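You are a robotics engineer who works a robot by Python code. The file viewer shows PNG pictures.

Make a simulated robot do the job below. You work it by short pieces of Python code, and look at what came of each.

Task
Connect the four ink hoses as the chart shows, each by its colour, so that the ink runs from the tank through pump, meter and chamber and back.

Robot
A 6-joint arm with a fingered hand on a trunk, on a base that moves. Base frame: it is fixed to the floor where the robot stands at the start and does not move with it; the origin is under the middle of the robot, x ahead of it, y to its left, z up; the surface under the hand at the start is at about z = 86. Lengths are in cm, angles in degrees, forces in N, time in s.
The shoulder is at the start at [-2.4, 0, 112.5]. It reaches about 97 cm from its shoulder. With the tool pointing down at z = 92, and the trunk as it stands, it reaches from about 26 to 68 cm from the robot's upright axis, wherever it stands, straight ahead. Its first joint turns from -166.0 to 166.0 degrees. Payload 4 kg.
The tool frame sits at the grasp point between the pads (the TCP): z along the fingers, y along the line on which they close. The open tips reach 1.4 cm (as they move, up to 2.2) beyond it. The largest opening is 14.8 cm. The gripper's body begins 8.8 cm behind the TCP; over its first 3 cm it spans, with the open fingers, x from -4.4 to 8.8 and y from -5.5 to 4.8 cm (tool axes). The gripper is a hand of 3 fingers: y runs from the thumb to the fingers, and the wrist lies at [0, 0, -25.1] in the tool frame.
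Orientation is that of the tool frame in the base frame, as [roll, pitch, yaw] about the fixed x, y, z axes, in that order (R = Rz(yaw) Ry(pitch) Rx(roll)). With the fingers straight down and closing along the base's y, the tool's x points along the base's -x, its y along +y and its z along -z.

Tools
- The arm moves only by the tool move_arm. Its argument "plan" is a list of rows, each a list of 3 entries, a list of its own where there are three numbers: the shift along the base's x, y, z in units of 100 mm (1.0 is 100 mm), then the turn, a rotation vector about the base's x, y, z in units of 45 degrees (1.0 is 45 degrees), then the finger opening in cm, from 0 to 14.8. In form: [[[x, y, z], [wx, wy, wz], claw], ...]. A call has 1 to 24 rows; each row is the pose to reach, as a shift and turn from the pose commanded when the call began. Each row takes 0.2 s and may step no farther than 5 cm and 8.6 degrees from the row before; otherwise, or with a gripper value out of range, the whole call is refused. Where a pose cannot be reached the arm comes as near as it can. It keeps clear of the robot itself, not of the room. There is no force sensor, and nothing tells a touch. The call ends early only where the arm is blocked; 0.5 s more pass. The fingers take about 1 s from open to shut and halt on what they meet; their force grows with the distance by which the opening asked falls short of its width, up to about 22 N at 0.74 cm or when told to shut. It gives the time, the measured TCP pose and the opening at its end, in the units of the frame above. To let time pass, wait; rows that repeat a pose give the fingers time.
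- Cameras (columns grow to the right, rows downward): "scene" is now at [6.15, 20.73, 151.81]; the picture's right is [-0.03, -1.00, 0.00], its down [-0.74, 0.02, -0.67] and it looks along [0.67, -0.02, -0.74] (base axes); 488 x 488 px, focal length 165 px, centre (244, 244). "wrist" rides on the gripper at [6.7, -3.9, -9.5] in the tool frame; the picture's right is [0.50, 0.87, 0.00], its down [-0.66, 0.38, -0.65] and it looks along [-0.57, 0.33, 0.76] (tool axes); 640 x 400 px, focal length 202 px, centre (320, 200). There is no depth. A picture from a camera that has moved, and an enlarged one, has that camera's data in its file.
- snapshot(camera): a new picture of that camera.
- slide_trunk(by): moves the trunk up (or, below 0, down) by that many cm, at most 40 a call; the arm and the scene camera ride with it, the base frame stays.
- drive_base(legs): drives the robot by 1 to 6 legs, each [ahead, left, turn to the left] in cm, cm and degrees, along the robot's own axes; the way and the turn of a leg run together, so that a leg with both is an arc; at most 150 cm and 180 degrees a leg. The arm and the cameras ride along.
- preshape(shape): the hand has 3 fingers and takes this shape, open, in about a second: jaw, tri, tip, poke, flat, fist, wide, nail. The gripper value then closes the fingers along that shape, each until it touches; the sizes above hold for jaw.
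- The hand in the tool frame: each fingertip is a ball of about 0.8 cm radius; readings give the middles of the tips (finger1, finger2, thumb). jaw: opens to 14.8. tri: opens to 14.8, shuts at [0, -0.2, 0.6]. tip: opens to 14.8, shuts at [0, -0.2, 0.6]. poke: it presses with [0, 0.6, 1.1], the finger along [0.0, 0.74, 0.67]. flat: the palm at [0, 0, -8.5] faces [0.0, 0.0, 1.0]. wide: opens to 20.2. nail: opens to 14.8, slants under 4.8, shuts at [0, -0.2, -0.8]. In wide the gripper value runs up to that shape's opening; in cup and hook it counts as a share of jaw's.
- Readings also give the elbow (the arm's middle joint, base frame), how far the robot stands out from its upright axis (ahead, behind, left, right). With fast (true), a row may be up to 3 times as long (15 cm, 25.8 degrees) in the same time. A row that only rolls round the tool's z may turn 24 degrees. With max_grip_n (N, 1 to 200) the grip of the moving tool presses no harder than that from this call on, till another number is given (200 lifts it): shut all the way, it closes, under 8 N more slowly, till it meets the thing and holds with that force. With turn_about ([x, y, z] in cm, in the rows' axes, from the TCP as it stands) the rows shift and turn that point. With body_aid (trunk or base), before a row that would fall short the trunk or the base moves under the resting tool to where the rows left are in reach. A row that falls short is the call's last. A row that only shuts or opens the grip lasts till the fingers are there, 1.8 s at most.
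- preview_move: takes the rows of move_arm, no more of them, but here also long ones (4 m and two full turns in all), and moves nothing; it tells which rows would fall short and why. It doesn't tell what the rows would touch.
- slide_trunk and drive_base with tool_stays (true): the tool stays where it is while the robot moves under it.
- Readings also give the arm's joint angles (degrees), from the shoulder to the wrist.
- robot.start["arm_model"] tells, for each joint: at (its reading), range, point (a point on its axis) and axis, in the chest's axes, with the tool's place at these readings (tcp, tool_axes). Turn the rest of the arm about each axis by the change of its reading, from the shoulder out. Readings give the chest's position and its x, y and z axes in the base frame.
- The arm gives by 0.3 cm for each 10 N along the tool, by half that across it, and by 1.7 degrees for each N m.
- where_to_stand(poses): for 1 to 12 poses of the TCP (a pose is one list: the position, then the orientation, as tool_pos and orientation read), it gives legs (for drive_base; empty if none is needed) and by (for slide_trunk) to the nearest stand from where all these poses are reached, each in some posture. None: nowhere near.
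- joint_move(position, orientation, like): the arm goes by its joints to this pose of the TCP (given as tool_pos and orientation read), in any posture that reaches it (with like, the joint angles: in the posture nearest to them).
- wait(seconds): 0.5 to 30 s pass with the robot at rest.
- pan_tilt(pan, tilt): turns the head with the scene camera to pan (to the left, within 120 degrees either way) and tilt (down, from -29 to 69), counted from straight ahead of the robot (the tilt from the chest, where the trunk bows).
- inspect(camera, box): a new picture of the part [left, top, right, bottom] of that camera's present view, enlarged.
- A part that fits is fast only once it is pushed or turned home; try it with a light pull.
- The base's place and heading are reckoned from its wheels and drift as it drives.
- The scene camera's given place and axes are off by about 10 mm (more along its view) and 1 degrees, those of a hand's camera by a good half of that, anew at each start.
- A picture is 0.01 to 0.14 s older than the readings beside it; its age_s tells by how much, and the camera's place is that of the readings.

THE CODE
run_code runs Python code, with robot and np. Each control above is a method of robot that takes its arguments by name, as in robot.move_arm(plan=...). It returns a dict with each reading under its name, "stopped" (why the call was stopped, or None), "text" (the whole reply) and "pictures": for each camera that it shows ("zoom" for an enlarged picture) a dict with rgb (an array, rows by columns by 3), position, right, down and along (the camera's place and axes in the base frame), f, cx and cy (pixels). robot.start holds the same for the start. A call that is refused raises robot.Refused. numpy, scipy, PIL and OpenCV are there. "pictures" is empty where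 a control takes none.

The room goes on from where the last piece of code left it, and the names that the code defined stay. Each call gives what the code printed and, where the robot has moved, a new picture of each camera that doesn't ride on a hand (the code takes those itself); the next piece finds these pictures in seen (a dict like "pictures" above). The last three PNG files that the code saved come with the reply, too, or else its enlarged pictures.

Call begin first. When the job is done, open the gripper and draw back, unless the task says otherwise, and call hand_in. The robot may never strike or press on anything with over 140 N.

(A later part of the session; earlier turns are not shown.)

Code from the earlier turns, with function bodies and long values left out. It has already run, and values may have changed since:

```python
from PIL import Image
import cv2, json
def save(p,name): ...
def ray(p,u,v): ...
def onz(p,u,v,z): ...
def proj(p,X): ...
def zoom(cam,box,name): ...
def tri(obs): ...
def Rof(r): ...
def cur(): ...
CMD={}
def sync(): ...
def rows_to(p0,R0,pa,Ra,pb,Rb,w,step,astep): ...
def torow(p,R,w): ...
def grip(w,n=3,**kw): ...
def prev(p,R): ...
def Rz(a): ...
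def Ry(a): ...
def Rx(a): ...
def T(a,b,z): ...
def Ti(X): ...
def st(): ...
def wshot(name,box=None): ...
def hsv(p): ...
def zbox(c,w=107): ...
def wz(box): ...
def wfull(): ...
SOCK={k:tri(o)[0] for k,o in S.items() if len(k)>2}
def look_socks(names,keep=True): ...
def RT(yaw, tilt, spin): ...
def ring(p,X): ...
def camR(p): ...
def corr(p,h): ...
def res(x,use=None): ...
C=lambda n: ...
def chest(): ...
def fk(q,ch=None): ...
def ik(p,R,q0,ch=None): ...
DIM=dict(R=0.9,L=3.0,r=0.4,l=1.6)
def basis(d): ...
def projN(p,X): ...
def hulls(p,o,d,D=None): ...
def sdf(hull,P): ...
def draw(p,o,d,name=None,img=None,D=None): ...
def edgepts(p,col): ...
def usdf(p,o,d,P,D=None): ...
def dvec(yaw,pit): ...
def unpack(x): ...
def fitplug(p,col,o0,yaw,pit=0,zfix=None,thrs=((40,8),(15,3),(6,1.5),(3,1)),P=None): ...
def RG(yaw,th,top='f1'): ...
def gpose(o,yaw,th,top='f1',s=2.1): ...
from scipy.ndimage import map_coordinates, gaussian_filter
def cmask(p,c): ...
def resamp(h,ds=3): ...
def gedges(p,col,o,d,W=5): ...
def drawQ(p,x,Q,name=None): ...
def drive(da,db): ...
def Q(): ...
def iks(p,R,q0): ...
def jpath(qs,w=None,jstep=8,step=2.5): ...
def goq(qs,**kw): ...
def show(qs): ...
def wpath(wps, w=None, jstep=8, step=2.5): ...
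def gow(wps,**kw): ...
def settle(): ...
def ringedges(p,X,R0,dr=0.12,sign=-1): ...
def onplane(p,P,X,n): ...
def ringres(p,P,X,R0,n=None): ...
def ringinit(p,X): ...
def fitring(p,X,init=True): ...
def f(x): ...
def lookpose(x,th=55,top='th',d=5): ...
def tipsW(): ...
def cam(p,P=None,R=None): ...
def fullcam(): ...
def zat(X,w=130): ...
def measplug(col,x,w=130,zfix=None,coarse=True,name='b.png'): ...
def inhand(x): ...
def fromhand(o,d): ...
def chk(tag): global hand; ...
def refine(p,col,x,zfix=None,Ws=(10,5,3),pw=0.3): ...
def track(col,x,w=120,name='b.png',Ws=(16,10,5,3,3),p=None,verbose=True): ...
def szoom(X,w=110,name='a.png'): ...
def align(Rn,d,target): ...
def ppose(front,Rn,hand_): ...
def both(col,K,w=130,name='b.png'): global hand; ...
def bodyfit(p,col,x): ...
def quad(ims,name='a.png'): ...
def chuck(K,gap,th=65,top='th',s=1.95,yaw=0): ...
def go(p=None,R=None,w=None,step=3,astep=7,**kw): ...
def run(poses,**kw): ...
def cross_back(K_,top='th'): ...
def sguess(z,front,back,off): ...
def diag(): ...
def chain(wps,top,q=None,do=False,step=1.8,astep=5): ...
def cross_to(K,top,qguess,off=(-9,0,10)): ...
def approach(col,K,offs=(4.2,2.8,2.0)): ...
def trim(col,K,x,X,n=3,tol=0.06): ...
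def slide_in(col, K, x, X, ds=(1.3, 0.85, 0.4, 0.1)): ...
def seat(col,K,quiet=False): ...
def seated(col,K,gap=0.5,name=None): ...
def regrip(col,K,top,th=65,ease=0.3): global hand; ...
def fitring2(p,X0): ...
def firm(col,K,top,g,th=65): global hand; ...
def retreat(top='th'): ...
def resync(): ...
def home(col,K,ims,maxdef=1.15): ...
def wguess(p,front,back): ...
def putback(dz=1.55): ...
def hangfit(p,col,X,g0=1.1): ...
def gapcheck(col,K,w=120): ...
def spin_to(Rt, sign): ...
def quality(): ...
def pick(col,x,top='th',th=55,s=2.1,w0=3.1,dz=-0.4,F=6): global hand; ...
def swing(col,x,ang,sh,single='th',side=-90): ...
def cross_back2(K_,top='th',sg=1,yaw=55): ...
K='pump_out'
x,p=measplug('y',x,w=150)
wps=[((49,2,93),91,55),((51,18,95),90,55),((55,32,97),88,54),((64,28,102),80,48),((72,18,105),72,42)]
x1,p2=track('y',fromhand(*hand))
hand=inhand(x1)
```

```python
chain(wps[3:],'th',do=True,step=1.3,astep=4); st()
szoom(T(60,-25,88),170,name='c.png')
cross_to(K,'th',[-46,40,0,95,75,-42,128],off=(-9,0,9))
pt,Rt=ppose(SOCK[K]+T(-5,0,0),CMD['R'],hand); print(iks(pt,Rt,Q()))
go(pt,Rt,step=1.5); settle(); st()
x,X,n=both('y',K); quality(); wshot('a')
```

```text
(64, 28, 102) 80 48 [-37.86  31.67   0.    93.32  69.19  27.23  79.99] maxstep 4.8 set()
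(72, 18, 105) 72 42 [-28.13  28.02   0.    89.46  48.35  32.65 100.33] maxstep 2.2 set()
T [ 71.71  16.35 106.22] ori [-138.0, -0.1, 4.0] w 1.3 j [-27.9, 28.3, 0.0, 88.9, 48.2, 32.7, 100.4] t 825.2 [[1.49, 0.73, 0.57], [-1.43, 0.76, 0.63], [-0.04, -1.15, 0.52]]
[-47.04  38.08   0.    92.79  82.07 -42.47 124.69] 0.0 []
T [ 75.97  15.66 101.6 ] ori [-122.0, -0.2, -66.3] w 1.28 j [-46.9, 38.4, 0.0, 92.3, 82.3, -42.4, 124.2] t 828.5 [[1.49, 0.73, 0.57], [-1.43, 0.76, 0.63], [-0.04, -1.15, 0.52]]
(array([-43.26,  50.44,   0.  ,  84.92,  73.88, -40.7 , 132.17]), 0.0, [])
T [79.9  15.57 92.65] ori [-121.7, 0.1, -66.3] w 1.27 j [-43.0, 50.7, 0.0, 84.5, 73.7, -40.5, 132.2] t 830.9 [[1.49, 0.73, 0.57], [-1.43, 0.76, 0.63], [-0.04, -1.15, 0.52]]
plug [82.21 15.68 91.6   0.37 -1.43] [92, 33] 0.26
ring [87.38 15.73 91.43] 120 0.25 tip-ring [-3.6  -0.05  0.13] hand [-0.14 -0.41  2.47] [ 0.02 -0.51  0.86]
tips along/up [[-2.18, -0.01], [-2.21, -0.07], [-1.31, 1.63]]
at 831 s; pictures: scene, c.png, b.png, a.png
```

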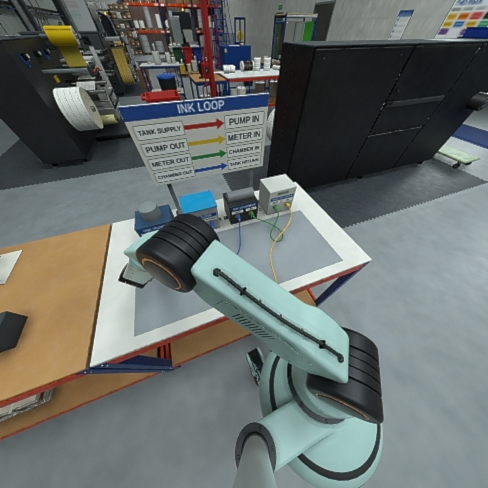

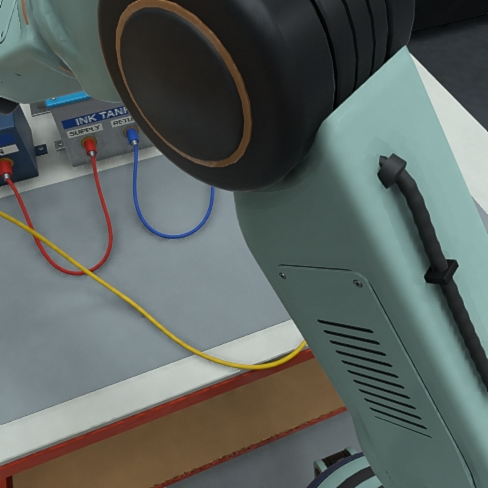

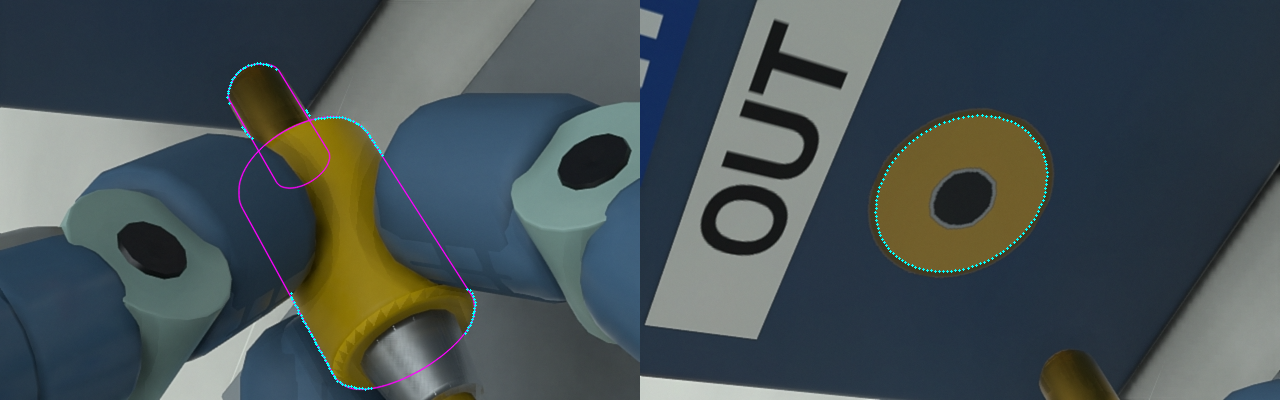

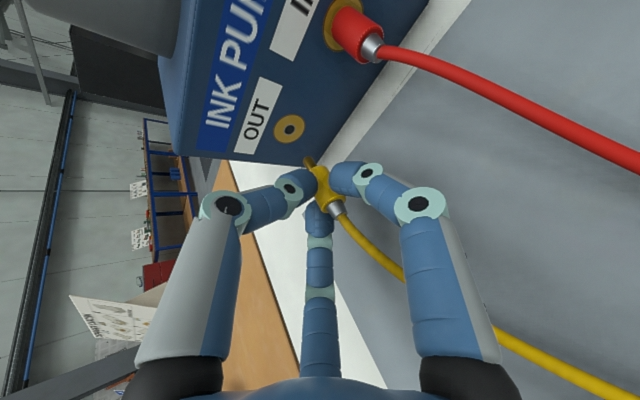

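```python
SOCK[K]=X
x,X=approach('y',K,offs=(2.9,2.05))
x,X=trim('y',K,x,X,tol=0.07)
e=Ti(T(*x[:3])+DIM['l']*dvec(*x[3:5])-X); assert np.hypot(e[1],e[2])<0.12
slide_in('y',K,x,X,ds=(1.3,0.85,0.4))
```

```text
plug [84.46 15.71 91.45  0.21 -0.18] [93, 42] 0.35
ring [87.4  15.8  91.47] 120 0.34 tip-ring [-1.37 -0.08 -0.03] hand [-0.12 -0.42  2.45] [ 0.02 -0.51  0.86]
plug [85.37 15.82 91.47  0.2  -0.1 ] [92, 50] 0.36
ring [87.39 15.79 91.43] 108 0.36 tip-ring [-0.45  0.03  0.03] hand [-0.14 -0.42  2.47] [ 0.01 -0.5   0.86]
T [83.22 15.61 92.45] ori [-120.4, 0.0, -66.8] w 1.29 j [-41.4, 54.0, 0.0, 78.1, 74.2, -39.9, 129.5] t 833.4 [[1.5, 0.57, 0.62], [-1.43, 0.76, 0.63], [-0.04, -1.15, 0.52]]
front-ring [-1.29  0.02 -0.02] slip [-0.02 -0.06  0.03] ringshift [-0.03 -0.05  0.09] 74 80 tcp err [ 0.08 -0.06  0.06] w 1.29
front-ring [-1.09  0.    0.02] slip [-0.09 -0.1   0.03] ringshift [ 0.15 -0.08  0.05] 73 74 tcp err [-0.09  0.14  0.05] w 1.3
front-ring [-0.62  0.02 -0.02] slip [-0.09 -0.08  0.  ] ringshift [ 0.13 -0.07  0.06] 63 62 tcp err [-0.07  0.03  0.09] w 1.3
at 837 s; pictures: scene, b.png, a.png
```

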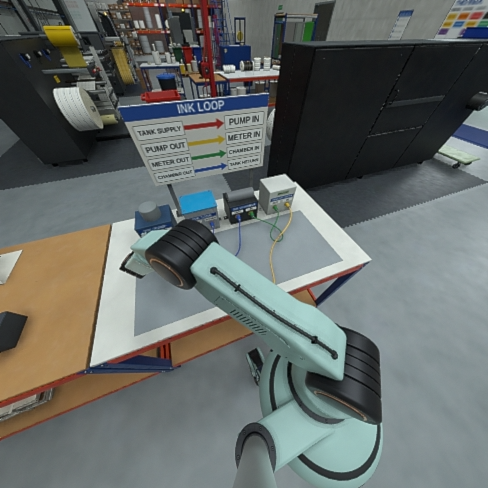

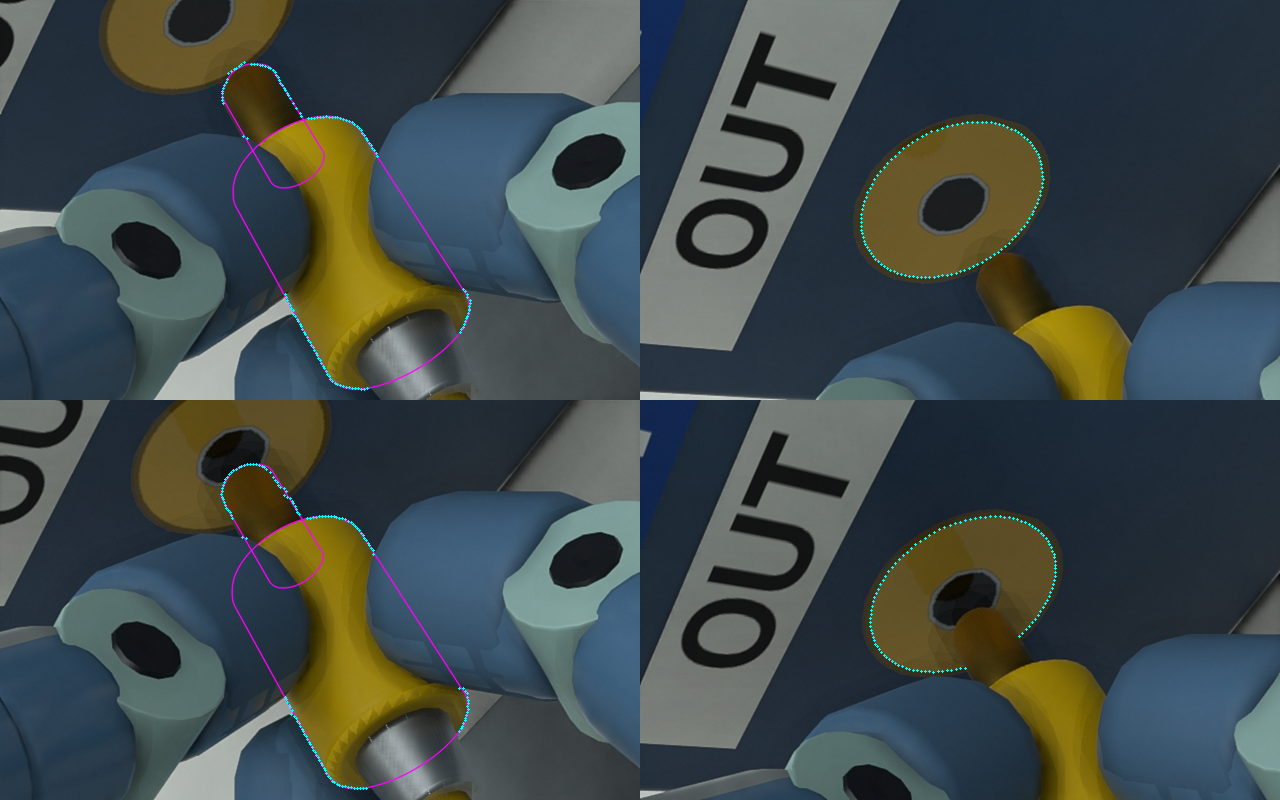

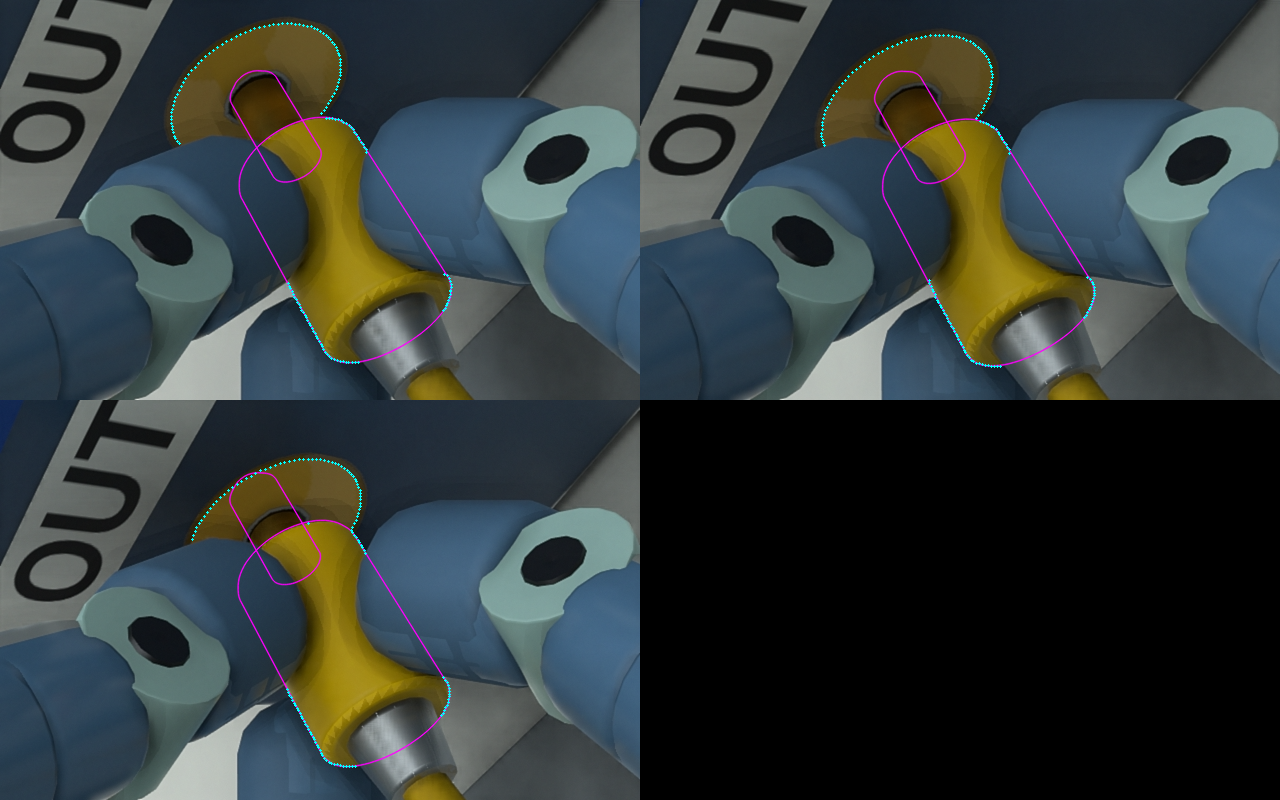

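```python
ims=regrip('y',K,'th',ease=0.15); home('y',K,ims)
```

```text
[-41.55  57.63   0.    75.7   68.35 -44.69 135.13] 0.0 []
FREE front-ring [-0.68 -0.05  0.02] ang [1.18 0.54] ringshift [-0.09 -0.04  0.07] 146 63
T [84.42 15.66 92.03] ori [-114.9, -0.1, -67.8] w 1.6 j [-41.4, 57.6, 0.0, 75.7, 68.1, -44.6, 135.1] t 843.7 [[1.39, 0.77, 0.59], [-1.11, 0.66, 0.57], [-0.01, -1.45, 0.5]]
front-ring [-0.61  0.   -0.03] slip [-0.03  0.   -0.03] ringshift [-0.11 -0.    0.  ] 73 63 tcp err [ 0.3  -0.1   0.28] w 1.6
front-ring [-0.6  -0.03  0.  ] slip [-0.17 -0.02 -0.04] ringshift [ 0.35  0.01 -0.04] 75 61 tcp err [-0.25 -0.14  0.05] w 1.63
front-ring [-0.51  0.   -0.03] slip [-0.2  -0.03 -0.06] ringshift [ 0.43 -0.03 -0.04] 73 62 tcp err [-0.2   0.03  0.1 ] w 1.68
front-ring [-0.5  -0.05  0.05] slip [-0.27 -0.08  0.  ] ringshift [ 0.55 -0.03 -0.06] 73 61 tcp err [-0.34  0.1   0.22] w 1.69
front-ring [-0.43 -0.04  0.05] slip [-0.31 -0.09 -0.02] ringshift [ 0.64 -0.04 -0.07] 70 60 tcp err [-0.49  0.21  0.08] w 1.69
front-ring [-0.1  -0.05  0.06] slip [-0.32 -0.11  0.01] ringshift [ 0.5  -0.06 -0.06] 64 54 tcp err [-0.34  0.07  0.19] w 1.7
front-ring [ 0.   -0.06  0.07] slip [-0.33 -0.11  0.01] ringshift [ 0.58 -0.05 -0.07] 63 53 tcp err [-0.47  0.09  0.14] w 1.7
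clicked True
pull:
front-ring [ 0.05 -0.03  0.03] slip [-0.18 -0.09  0.08] ringshift [-0.31 -0.05  0.05] 60 53 tcp err [0.36 0.09 0.01] w 1.71
FREE front-ring [-0.06 -0.08  0.11] ang [-0.42  0.15] ringshift [ 0.1   0.01 -0.09] 103 70
at 856 s; pictures: scene, a.png
```

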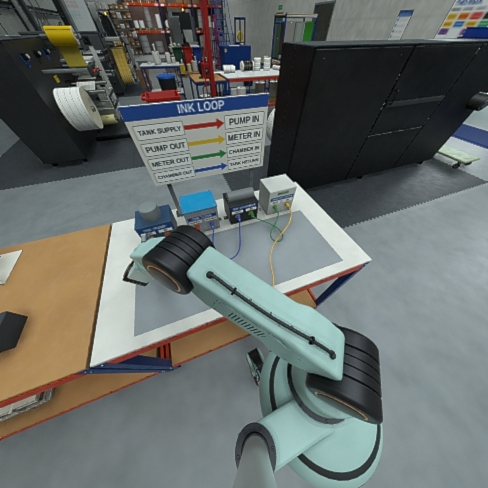

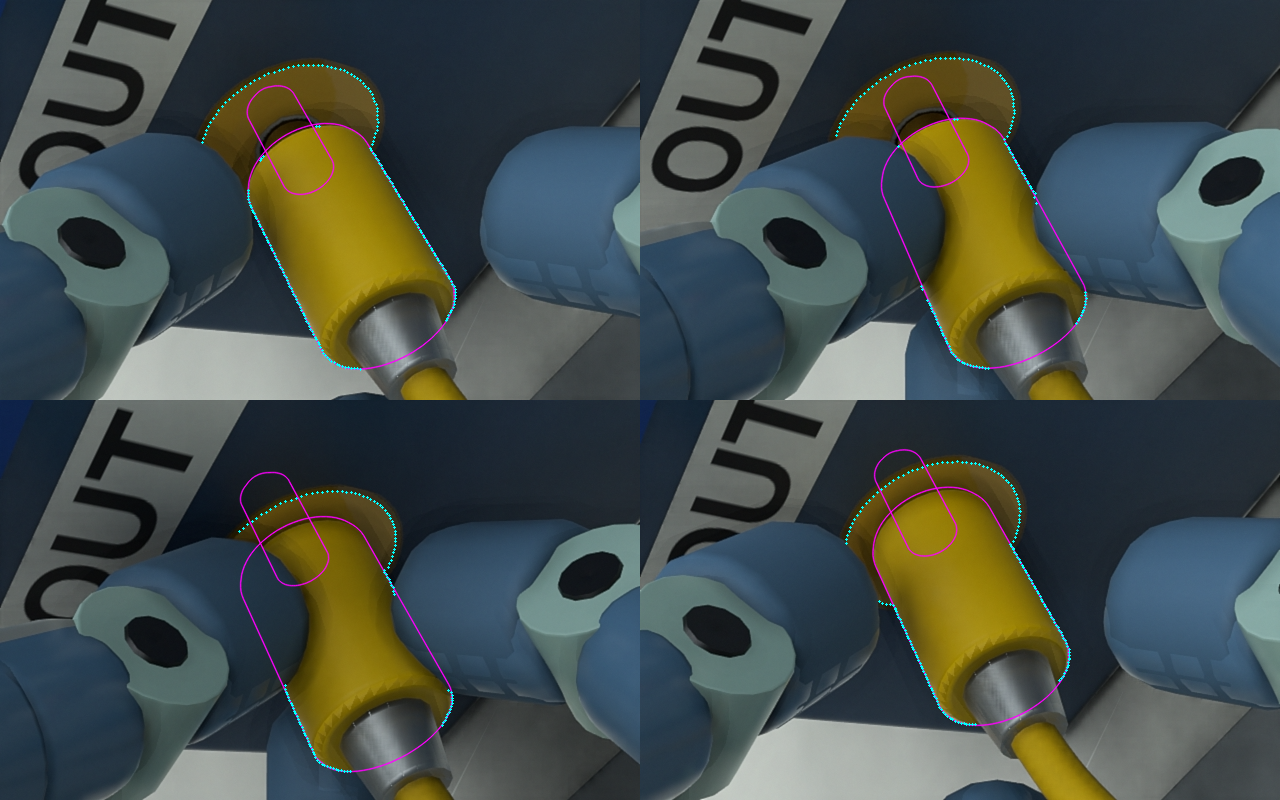

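```python
retreat(); cross_back2(K,yaw=72); st()
go(T(64,0,108),RG(90,0,'th'),w=12); spin_to(RT(0,0,0),1)
go(T(56,-22,108)); settle(); st(); pw_=cam(wshot('c'))
go(T(52,-52,112)); settle(); st(); z=szoom(T(62,-18,88),190)
```

```text
[-23.68  26.18   0.    93.35  52.38  34.35  92.95] 0.0 []
T [ 71.97  12.13 105.63] ori [-138.2, -0.3, 4.2] w 3.33 j [-23.7, 26.4, 0.0, 93.0, 51.9, 34.2, 93.3] t 861.8 [[2.12, 1.21, 0.6], [-2.14, 1.3, 0.61], [0.02, -2.55, 0.64]]
T [ 64.2   -0.04 108.04] ori [180.0, 0.1, 172.1] w 11.81 j [-29.5, 20.2, 0.0, 88.0, -4.2, 65.2, -27.2] t 869.5 [[5.9, 3.42, 0.63], [-5.9, 3.38, 0.59], [-0.06, -6.77, 0.57]]
T [ 56.18 -21.83 108.17] ori [-179.9, 0.1, 171.8] w 11.81 j [-5.0, -1.5, 0.0, 118.0, -0.9, 55.8, -52.5] t 872.0 [[5.9, 3.42, 0.63], [-5.9, 3.38, 0.59], [-0.06, -6.77, 0.57]]
T [ 52.28 -51.9  112.05] ori [-179.8, 0.1, 171.9] w 11.81 j [41.5, 4.2, 0.0, 105.9, 5.5, 64.2, -101.7] t 875.2 [[5.9, 3.42, 0.63], [-5.9, 3.38, 0.59], [-0.06, -6.77, 0.57]]
at 875 s; pictures: scene, c.png, a.png
```

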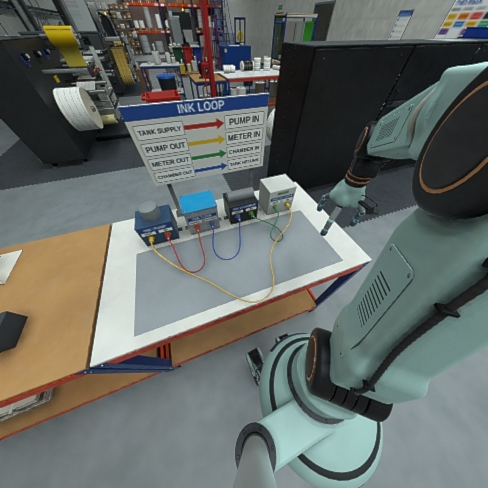

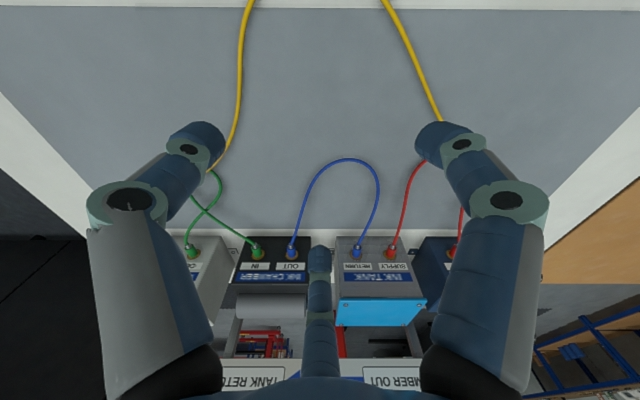

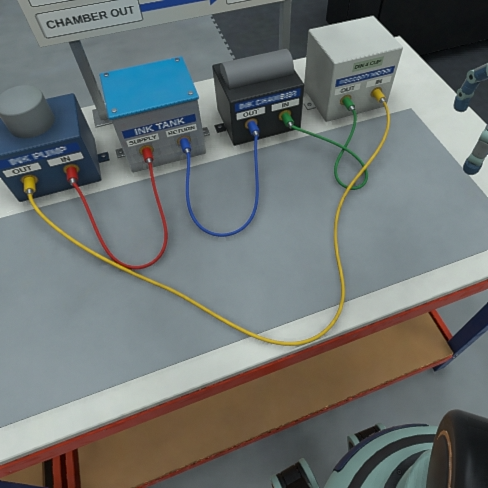

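```python
for uv in [(238,100),(241,60),(246,20)]: print(Ti(onz(pw_,*uv,86.3)))
grip(0,5,max_grip_n=5)
go(T(52,-26,95)); go(T(52,-26,88.6),step=1.5); settle(); resync(); st()
go(T(52,-26,87.65),step=0.4); settle(); st(); a=wfull()
go(T(53,-36,87.65),step=0.8); st(); b=wfull()
quad([a['rgb'],b['rgb']],'c.png'); z=szoom(T(56,-28,88),130)
```

```text
[ 56.26 -33.77  86.3 ]
[ 51.54 -32.1   86.3 ]
[ 47.74 -30.53  86.3 ]
resync [ 0.18 -0.13 -0.03] [-0.06 -0.1  -0.11]
T [ 52.3  -26.17  88.61] ori [180.0, 0.1, 172.0] w 0.01 j [1.3, 17.2, 0.0, 135.6, 0.2, 19.5, -59.6] t 886.2 [[0.63, 0.27, 0.67], [-0.54, 0.21, 0.72], [-0.05, -0.76, 0.6]]
T [ 52.11 -25.93  87.84] ori [180.0, 0.3, 171.9] w 0.01 j [1.0, 18.4, 0.0, 136.0, 0.1, 17.8, -59.1] t 887.6 [[0.63, 0.17, 0.71], [-0.56, 0.19, 0.67], [-0.05, -0.76, 0.6]]
T [ 53.05 -35.66  87.9 ] ori [179.8, 0.1, 171.9] w 0.01 j [17.1, 20.5, 0.0, 131.7, 6.5, 20.6, -81.1] t 890.7 [[0.63, 0.27, 0.77], [-0.54, 0.27, 0.7], [-0.05, -0.76, 0.6]]
at 891 s; pictures: scene, c.png, a.png
```

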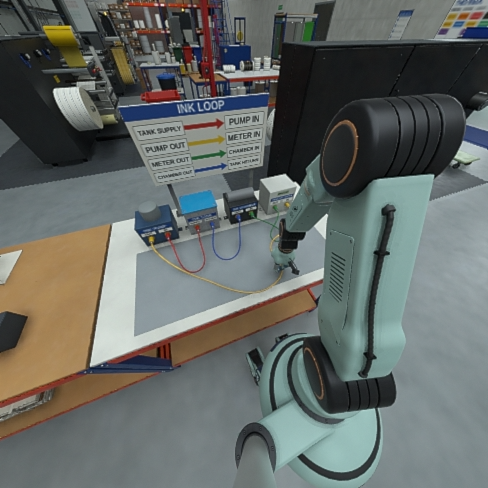

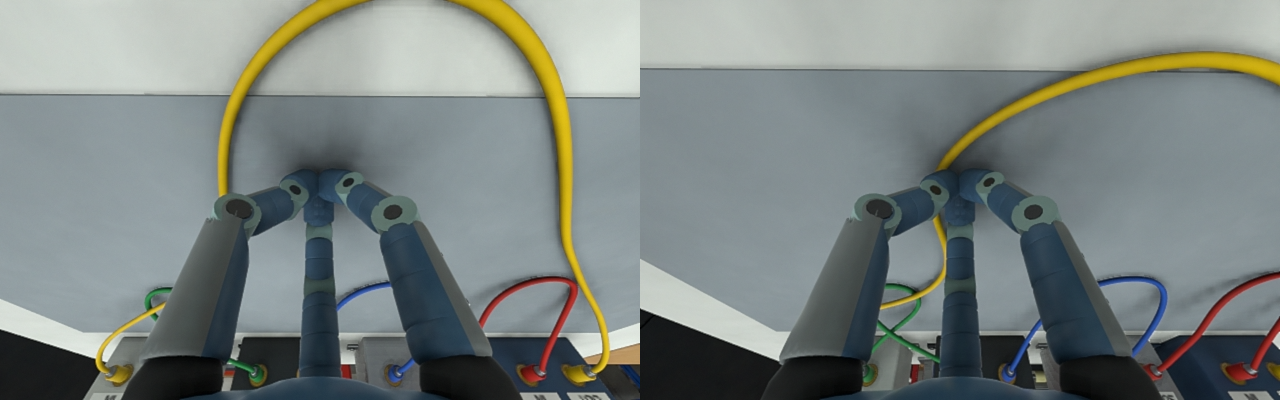

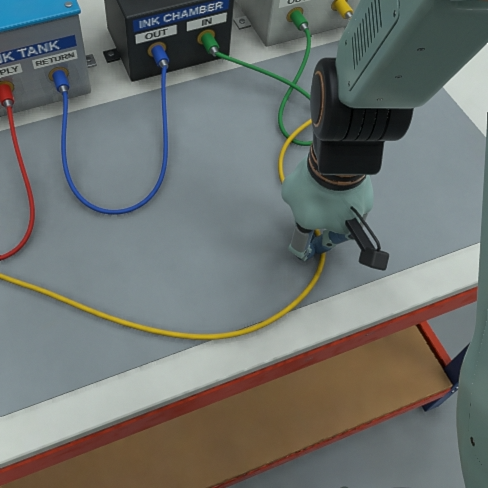

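```python
go(T(53,-36,87.82)); go(T(55,-43,87.85),step=0.8); st()
go(T(55.5,-41.5,88.3),step=0.6); go(T(56,-41,96),step=1.5); grip(12,4); go(T(54,-52,110)); st()
z=szoom(T(64,-20,88),190)
```

```text
T [ 55.17 -42.59  87.89] ori [179.9, 0.1, 171.9] w 0.01 j [25.8, 24.2, 0.0, 123.8, 7.7, 25.2, -90.7] t 893.7 [[0.63, 0.27, 0.77], [-0.59, 0.33, 0.71], [-0.05, -0.76, 0.6]]
T [ 53.88 -51.74 110.1 ] ori [180.0, 0.1, 171.9] w 11.63 j [39.8, 6.8, 0.0, 105.8, 5.6, 61.6, -100.3] t 899.8 [[5.77, 3.33, 0.55], [-5.87, 3.43, 0.65], [0.06, -6.72, 0.6]]
at 900 s; pictures: scene, a.png
```

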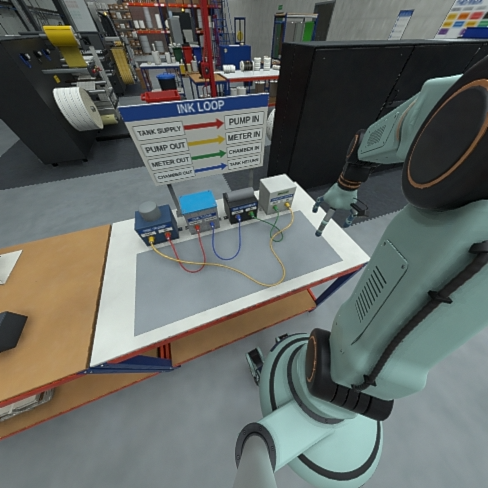

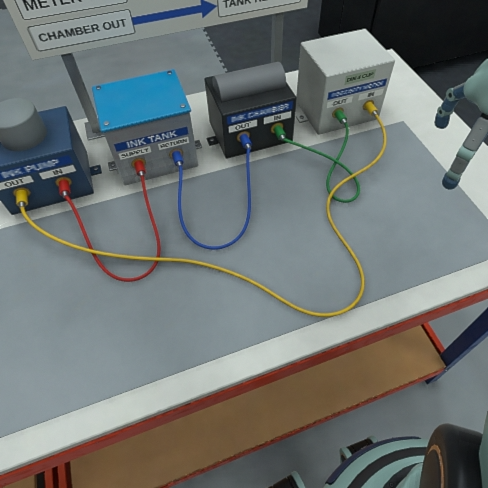

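```python
ims=[]
for pair in ([('y','m_in'),('g','m_out')],[('g','ch_in'),('b','ch_out')],[('b','tank_ret'),('r','tank_sup')],[('r','pump_in'),('y','pump_out')]):
    b=np.mean([Ti(SOCK[k])[1] for c,k in pair])
    go(T(72,b,103),RT(0,0,0),w=9); go(T(76,b,100)); settle()
    for c,k in pair:
        p=zat(SOCK[k]+T(-1.2,0,0),112); X0=SOCK[k]
        try: im=gapcheck(c,k,112)
        except Exception as e: print(k,'fit failed',e)
        ims.append(np.rot90(np.asarray(p['rgb']),2)[:,120:520])
    go(T(72,b,103))
ims=ims[::-1]
Image.fromarray(np.vstack([np.hstack(ims[:4]),np.hstack(ims[4:])]).astype(np.uint8)).save('a.png'); st()
```

```text
m_in gap -0.501 n 22 19 res 0.42 ang [ 0.07 -0.07] [ 86.49 -57.63  91.71]
m_out gap 10.320 n 99 0 res 0.31 ang [-0.51  0.24] [ 97.6  -50.51  91.32]
ch_in gap 0.019 n 99 80 res 0.23 ang [-0.13  0.86] [ 87.21 -36.22  91.45]
ch_out gap 0.000 n 0 0 res 0.00 ang [0. 0.] [ 86.96 -27.84  91.53]
tank_ret gap 3.517 n 98 0 res 0.14 ang [-0.95  0.09] [ 90.89 -14.21  91.5 ]
tank_sup gap -3.266 n 98 0 res 0.10 ang [-0.11 -0.  ] [84.23 -6.59 91.45]
pump_in gap 0.035 n 96 80 res 0.16 ang [-0.44  1.43] [87.58  7.79 91.42]
pump_out gap -0.436 n 23 25 res 0.45 ang [0.01 0.02] [87.6  15.82 91.43]
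T [ 71.91  12.11 103.04] ori [-180.0, -0.1, 171.9] w 8.97 j [-34.7, 45.8, 0.0, 51.5, -4.4, 76.6, -22.6] t 917.1 [[4.49, 2.56, 0.57], [-4.65, 2.6, 0.55], [0.0, -5.36, 0.57]]
at 917 s; pictures: scene, a.png
```

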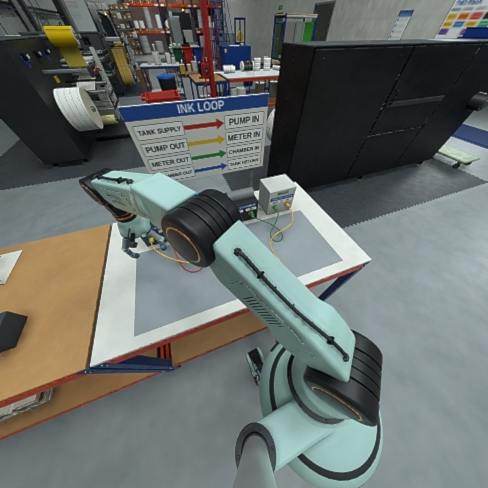

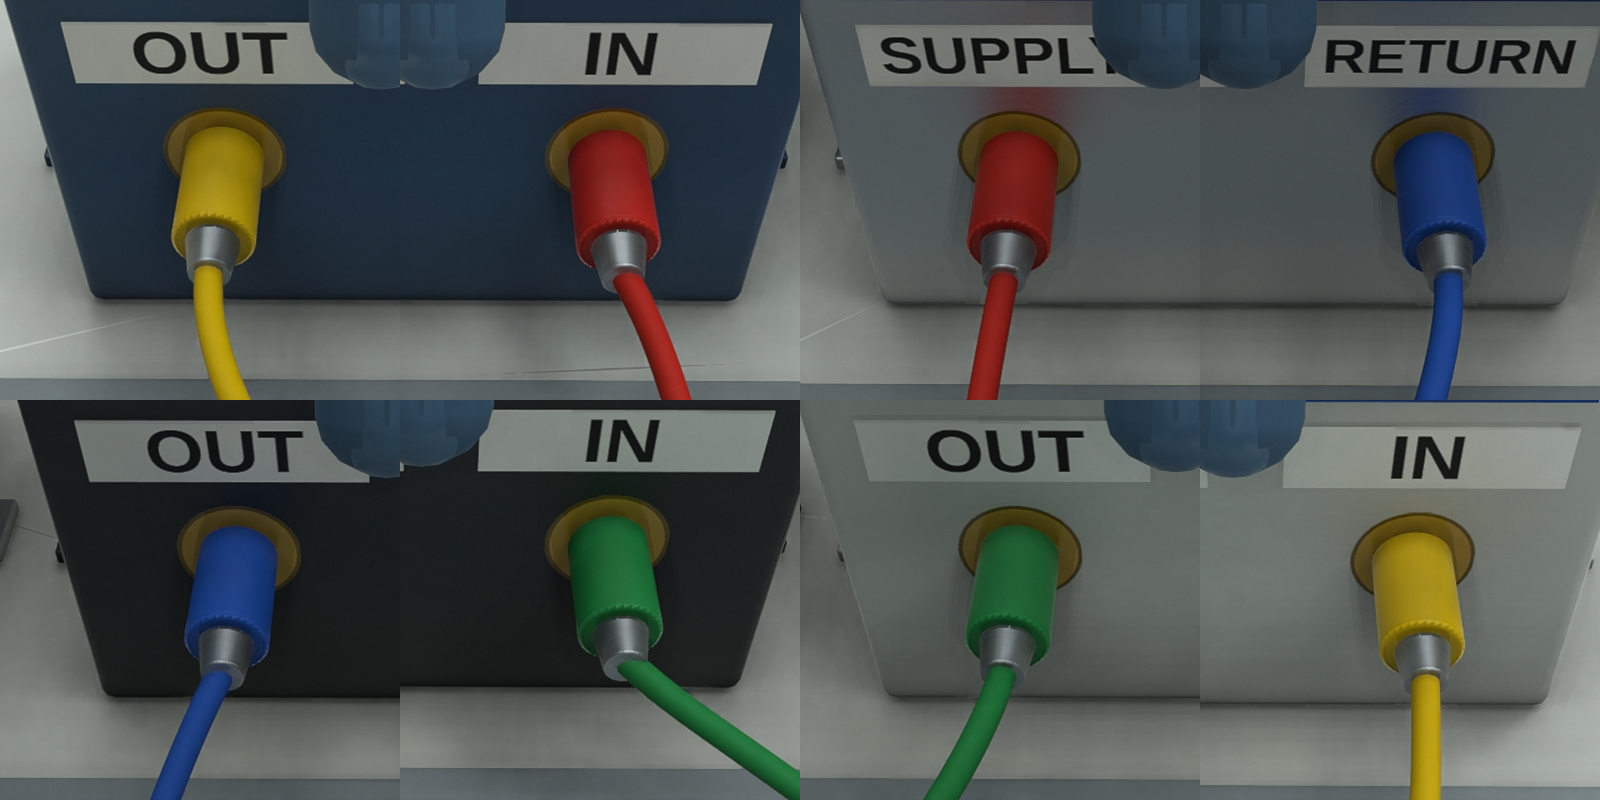

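```python
lab=['pump_out','pump_in','tank_sup','tank_ret','ch_out','ch_in','m_out','m_in']; xs=[222,208,219,235,238,210,216,212]
for k,im,x0 in zip(lab,ims,xs):
    c=gaussian_filter(im[:,x0-4:x0+5].astype(float).mean(1),(0.6,0)); g=np.linalg.norm(np.gradient(c,axis=0),axis=1)
    h=cv2.cvtColor(np.ascontiguousarray(c[None].astype(np.uint8)),cv2.COLOR_RGB2HSV)[0].astype(int)
    gold=np.where((h[:,0]>=12)&(h[:,0]<=32)&(h[:,1]>120)&(np.arange(400)>92))[0]; top=gold[0]
    body=top+10+int(np.argmax(g[top+10:top+45])); print(k,'ring top',top,'body top',body,'band px',body-top)
print('px per cm of gap about',round(1150/23*0.7,1))
go(T(62,0,112)); go(T(50,-40,120),w=14.8); grip(14.8,3); settle(); st()
z=szoom(T(74,-20,98),215,name='a.png')
```

```text
pump_out ring top 108 body top 126 band px 18
pump_in ring top 109 body top 130 band px 21
tank_sup ring top 112 body top 131 band px 19
tank_ret ring top 115 body top 131 band px 16
ch_out ring top 109 body top 126 band px 17
ch_in ring top 96 body top 116 band px 20
m_out ring top 107 body top 125 band px 18
m_in ring top 113 body top 132 band px 19
px per cm of gap about 35.0
T [ 50.06 -39.8  120.19] ori [-179.9, -0.2, 171.9] w 14.64 j [28.0, -11.7, 0.0, 109.3, 3.5, 75.8, -86.8] t 923.2 [[7.09, 4.07, 0.57], [-7.11, 4.14, 0.58], [-0.03, -8.22, 0.58]]
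at 923 s; pictures: scene, a.png
```

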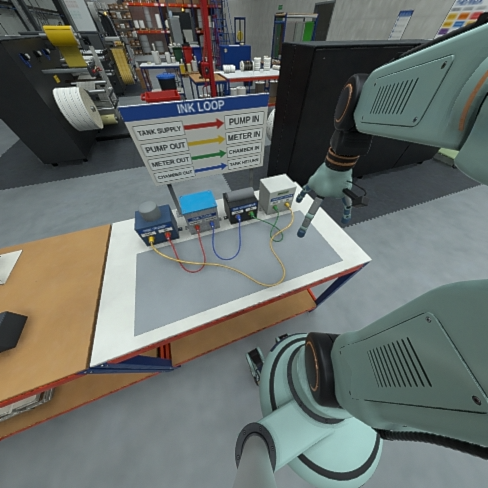

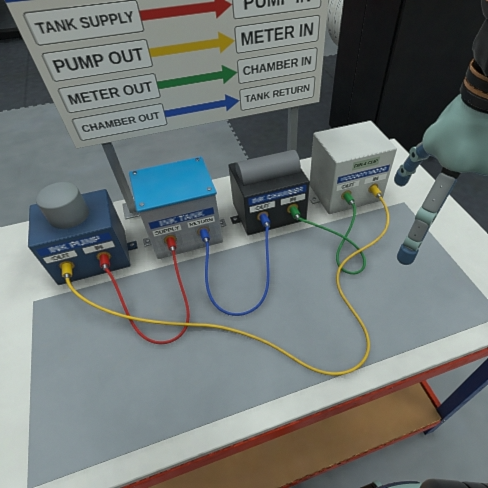

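Request:
hand_in()

```text
Handed in.
```

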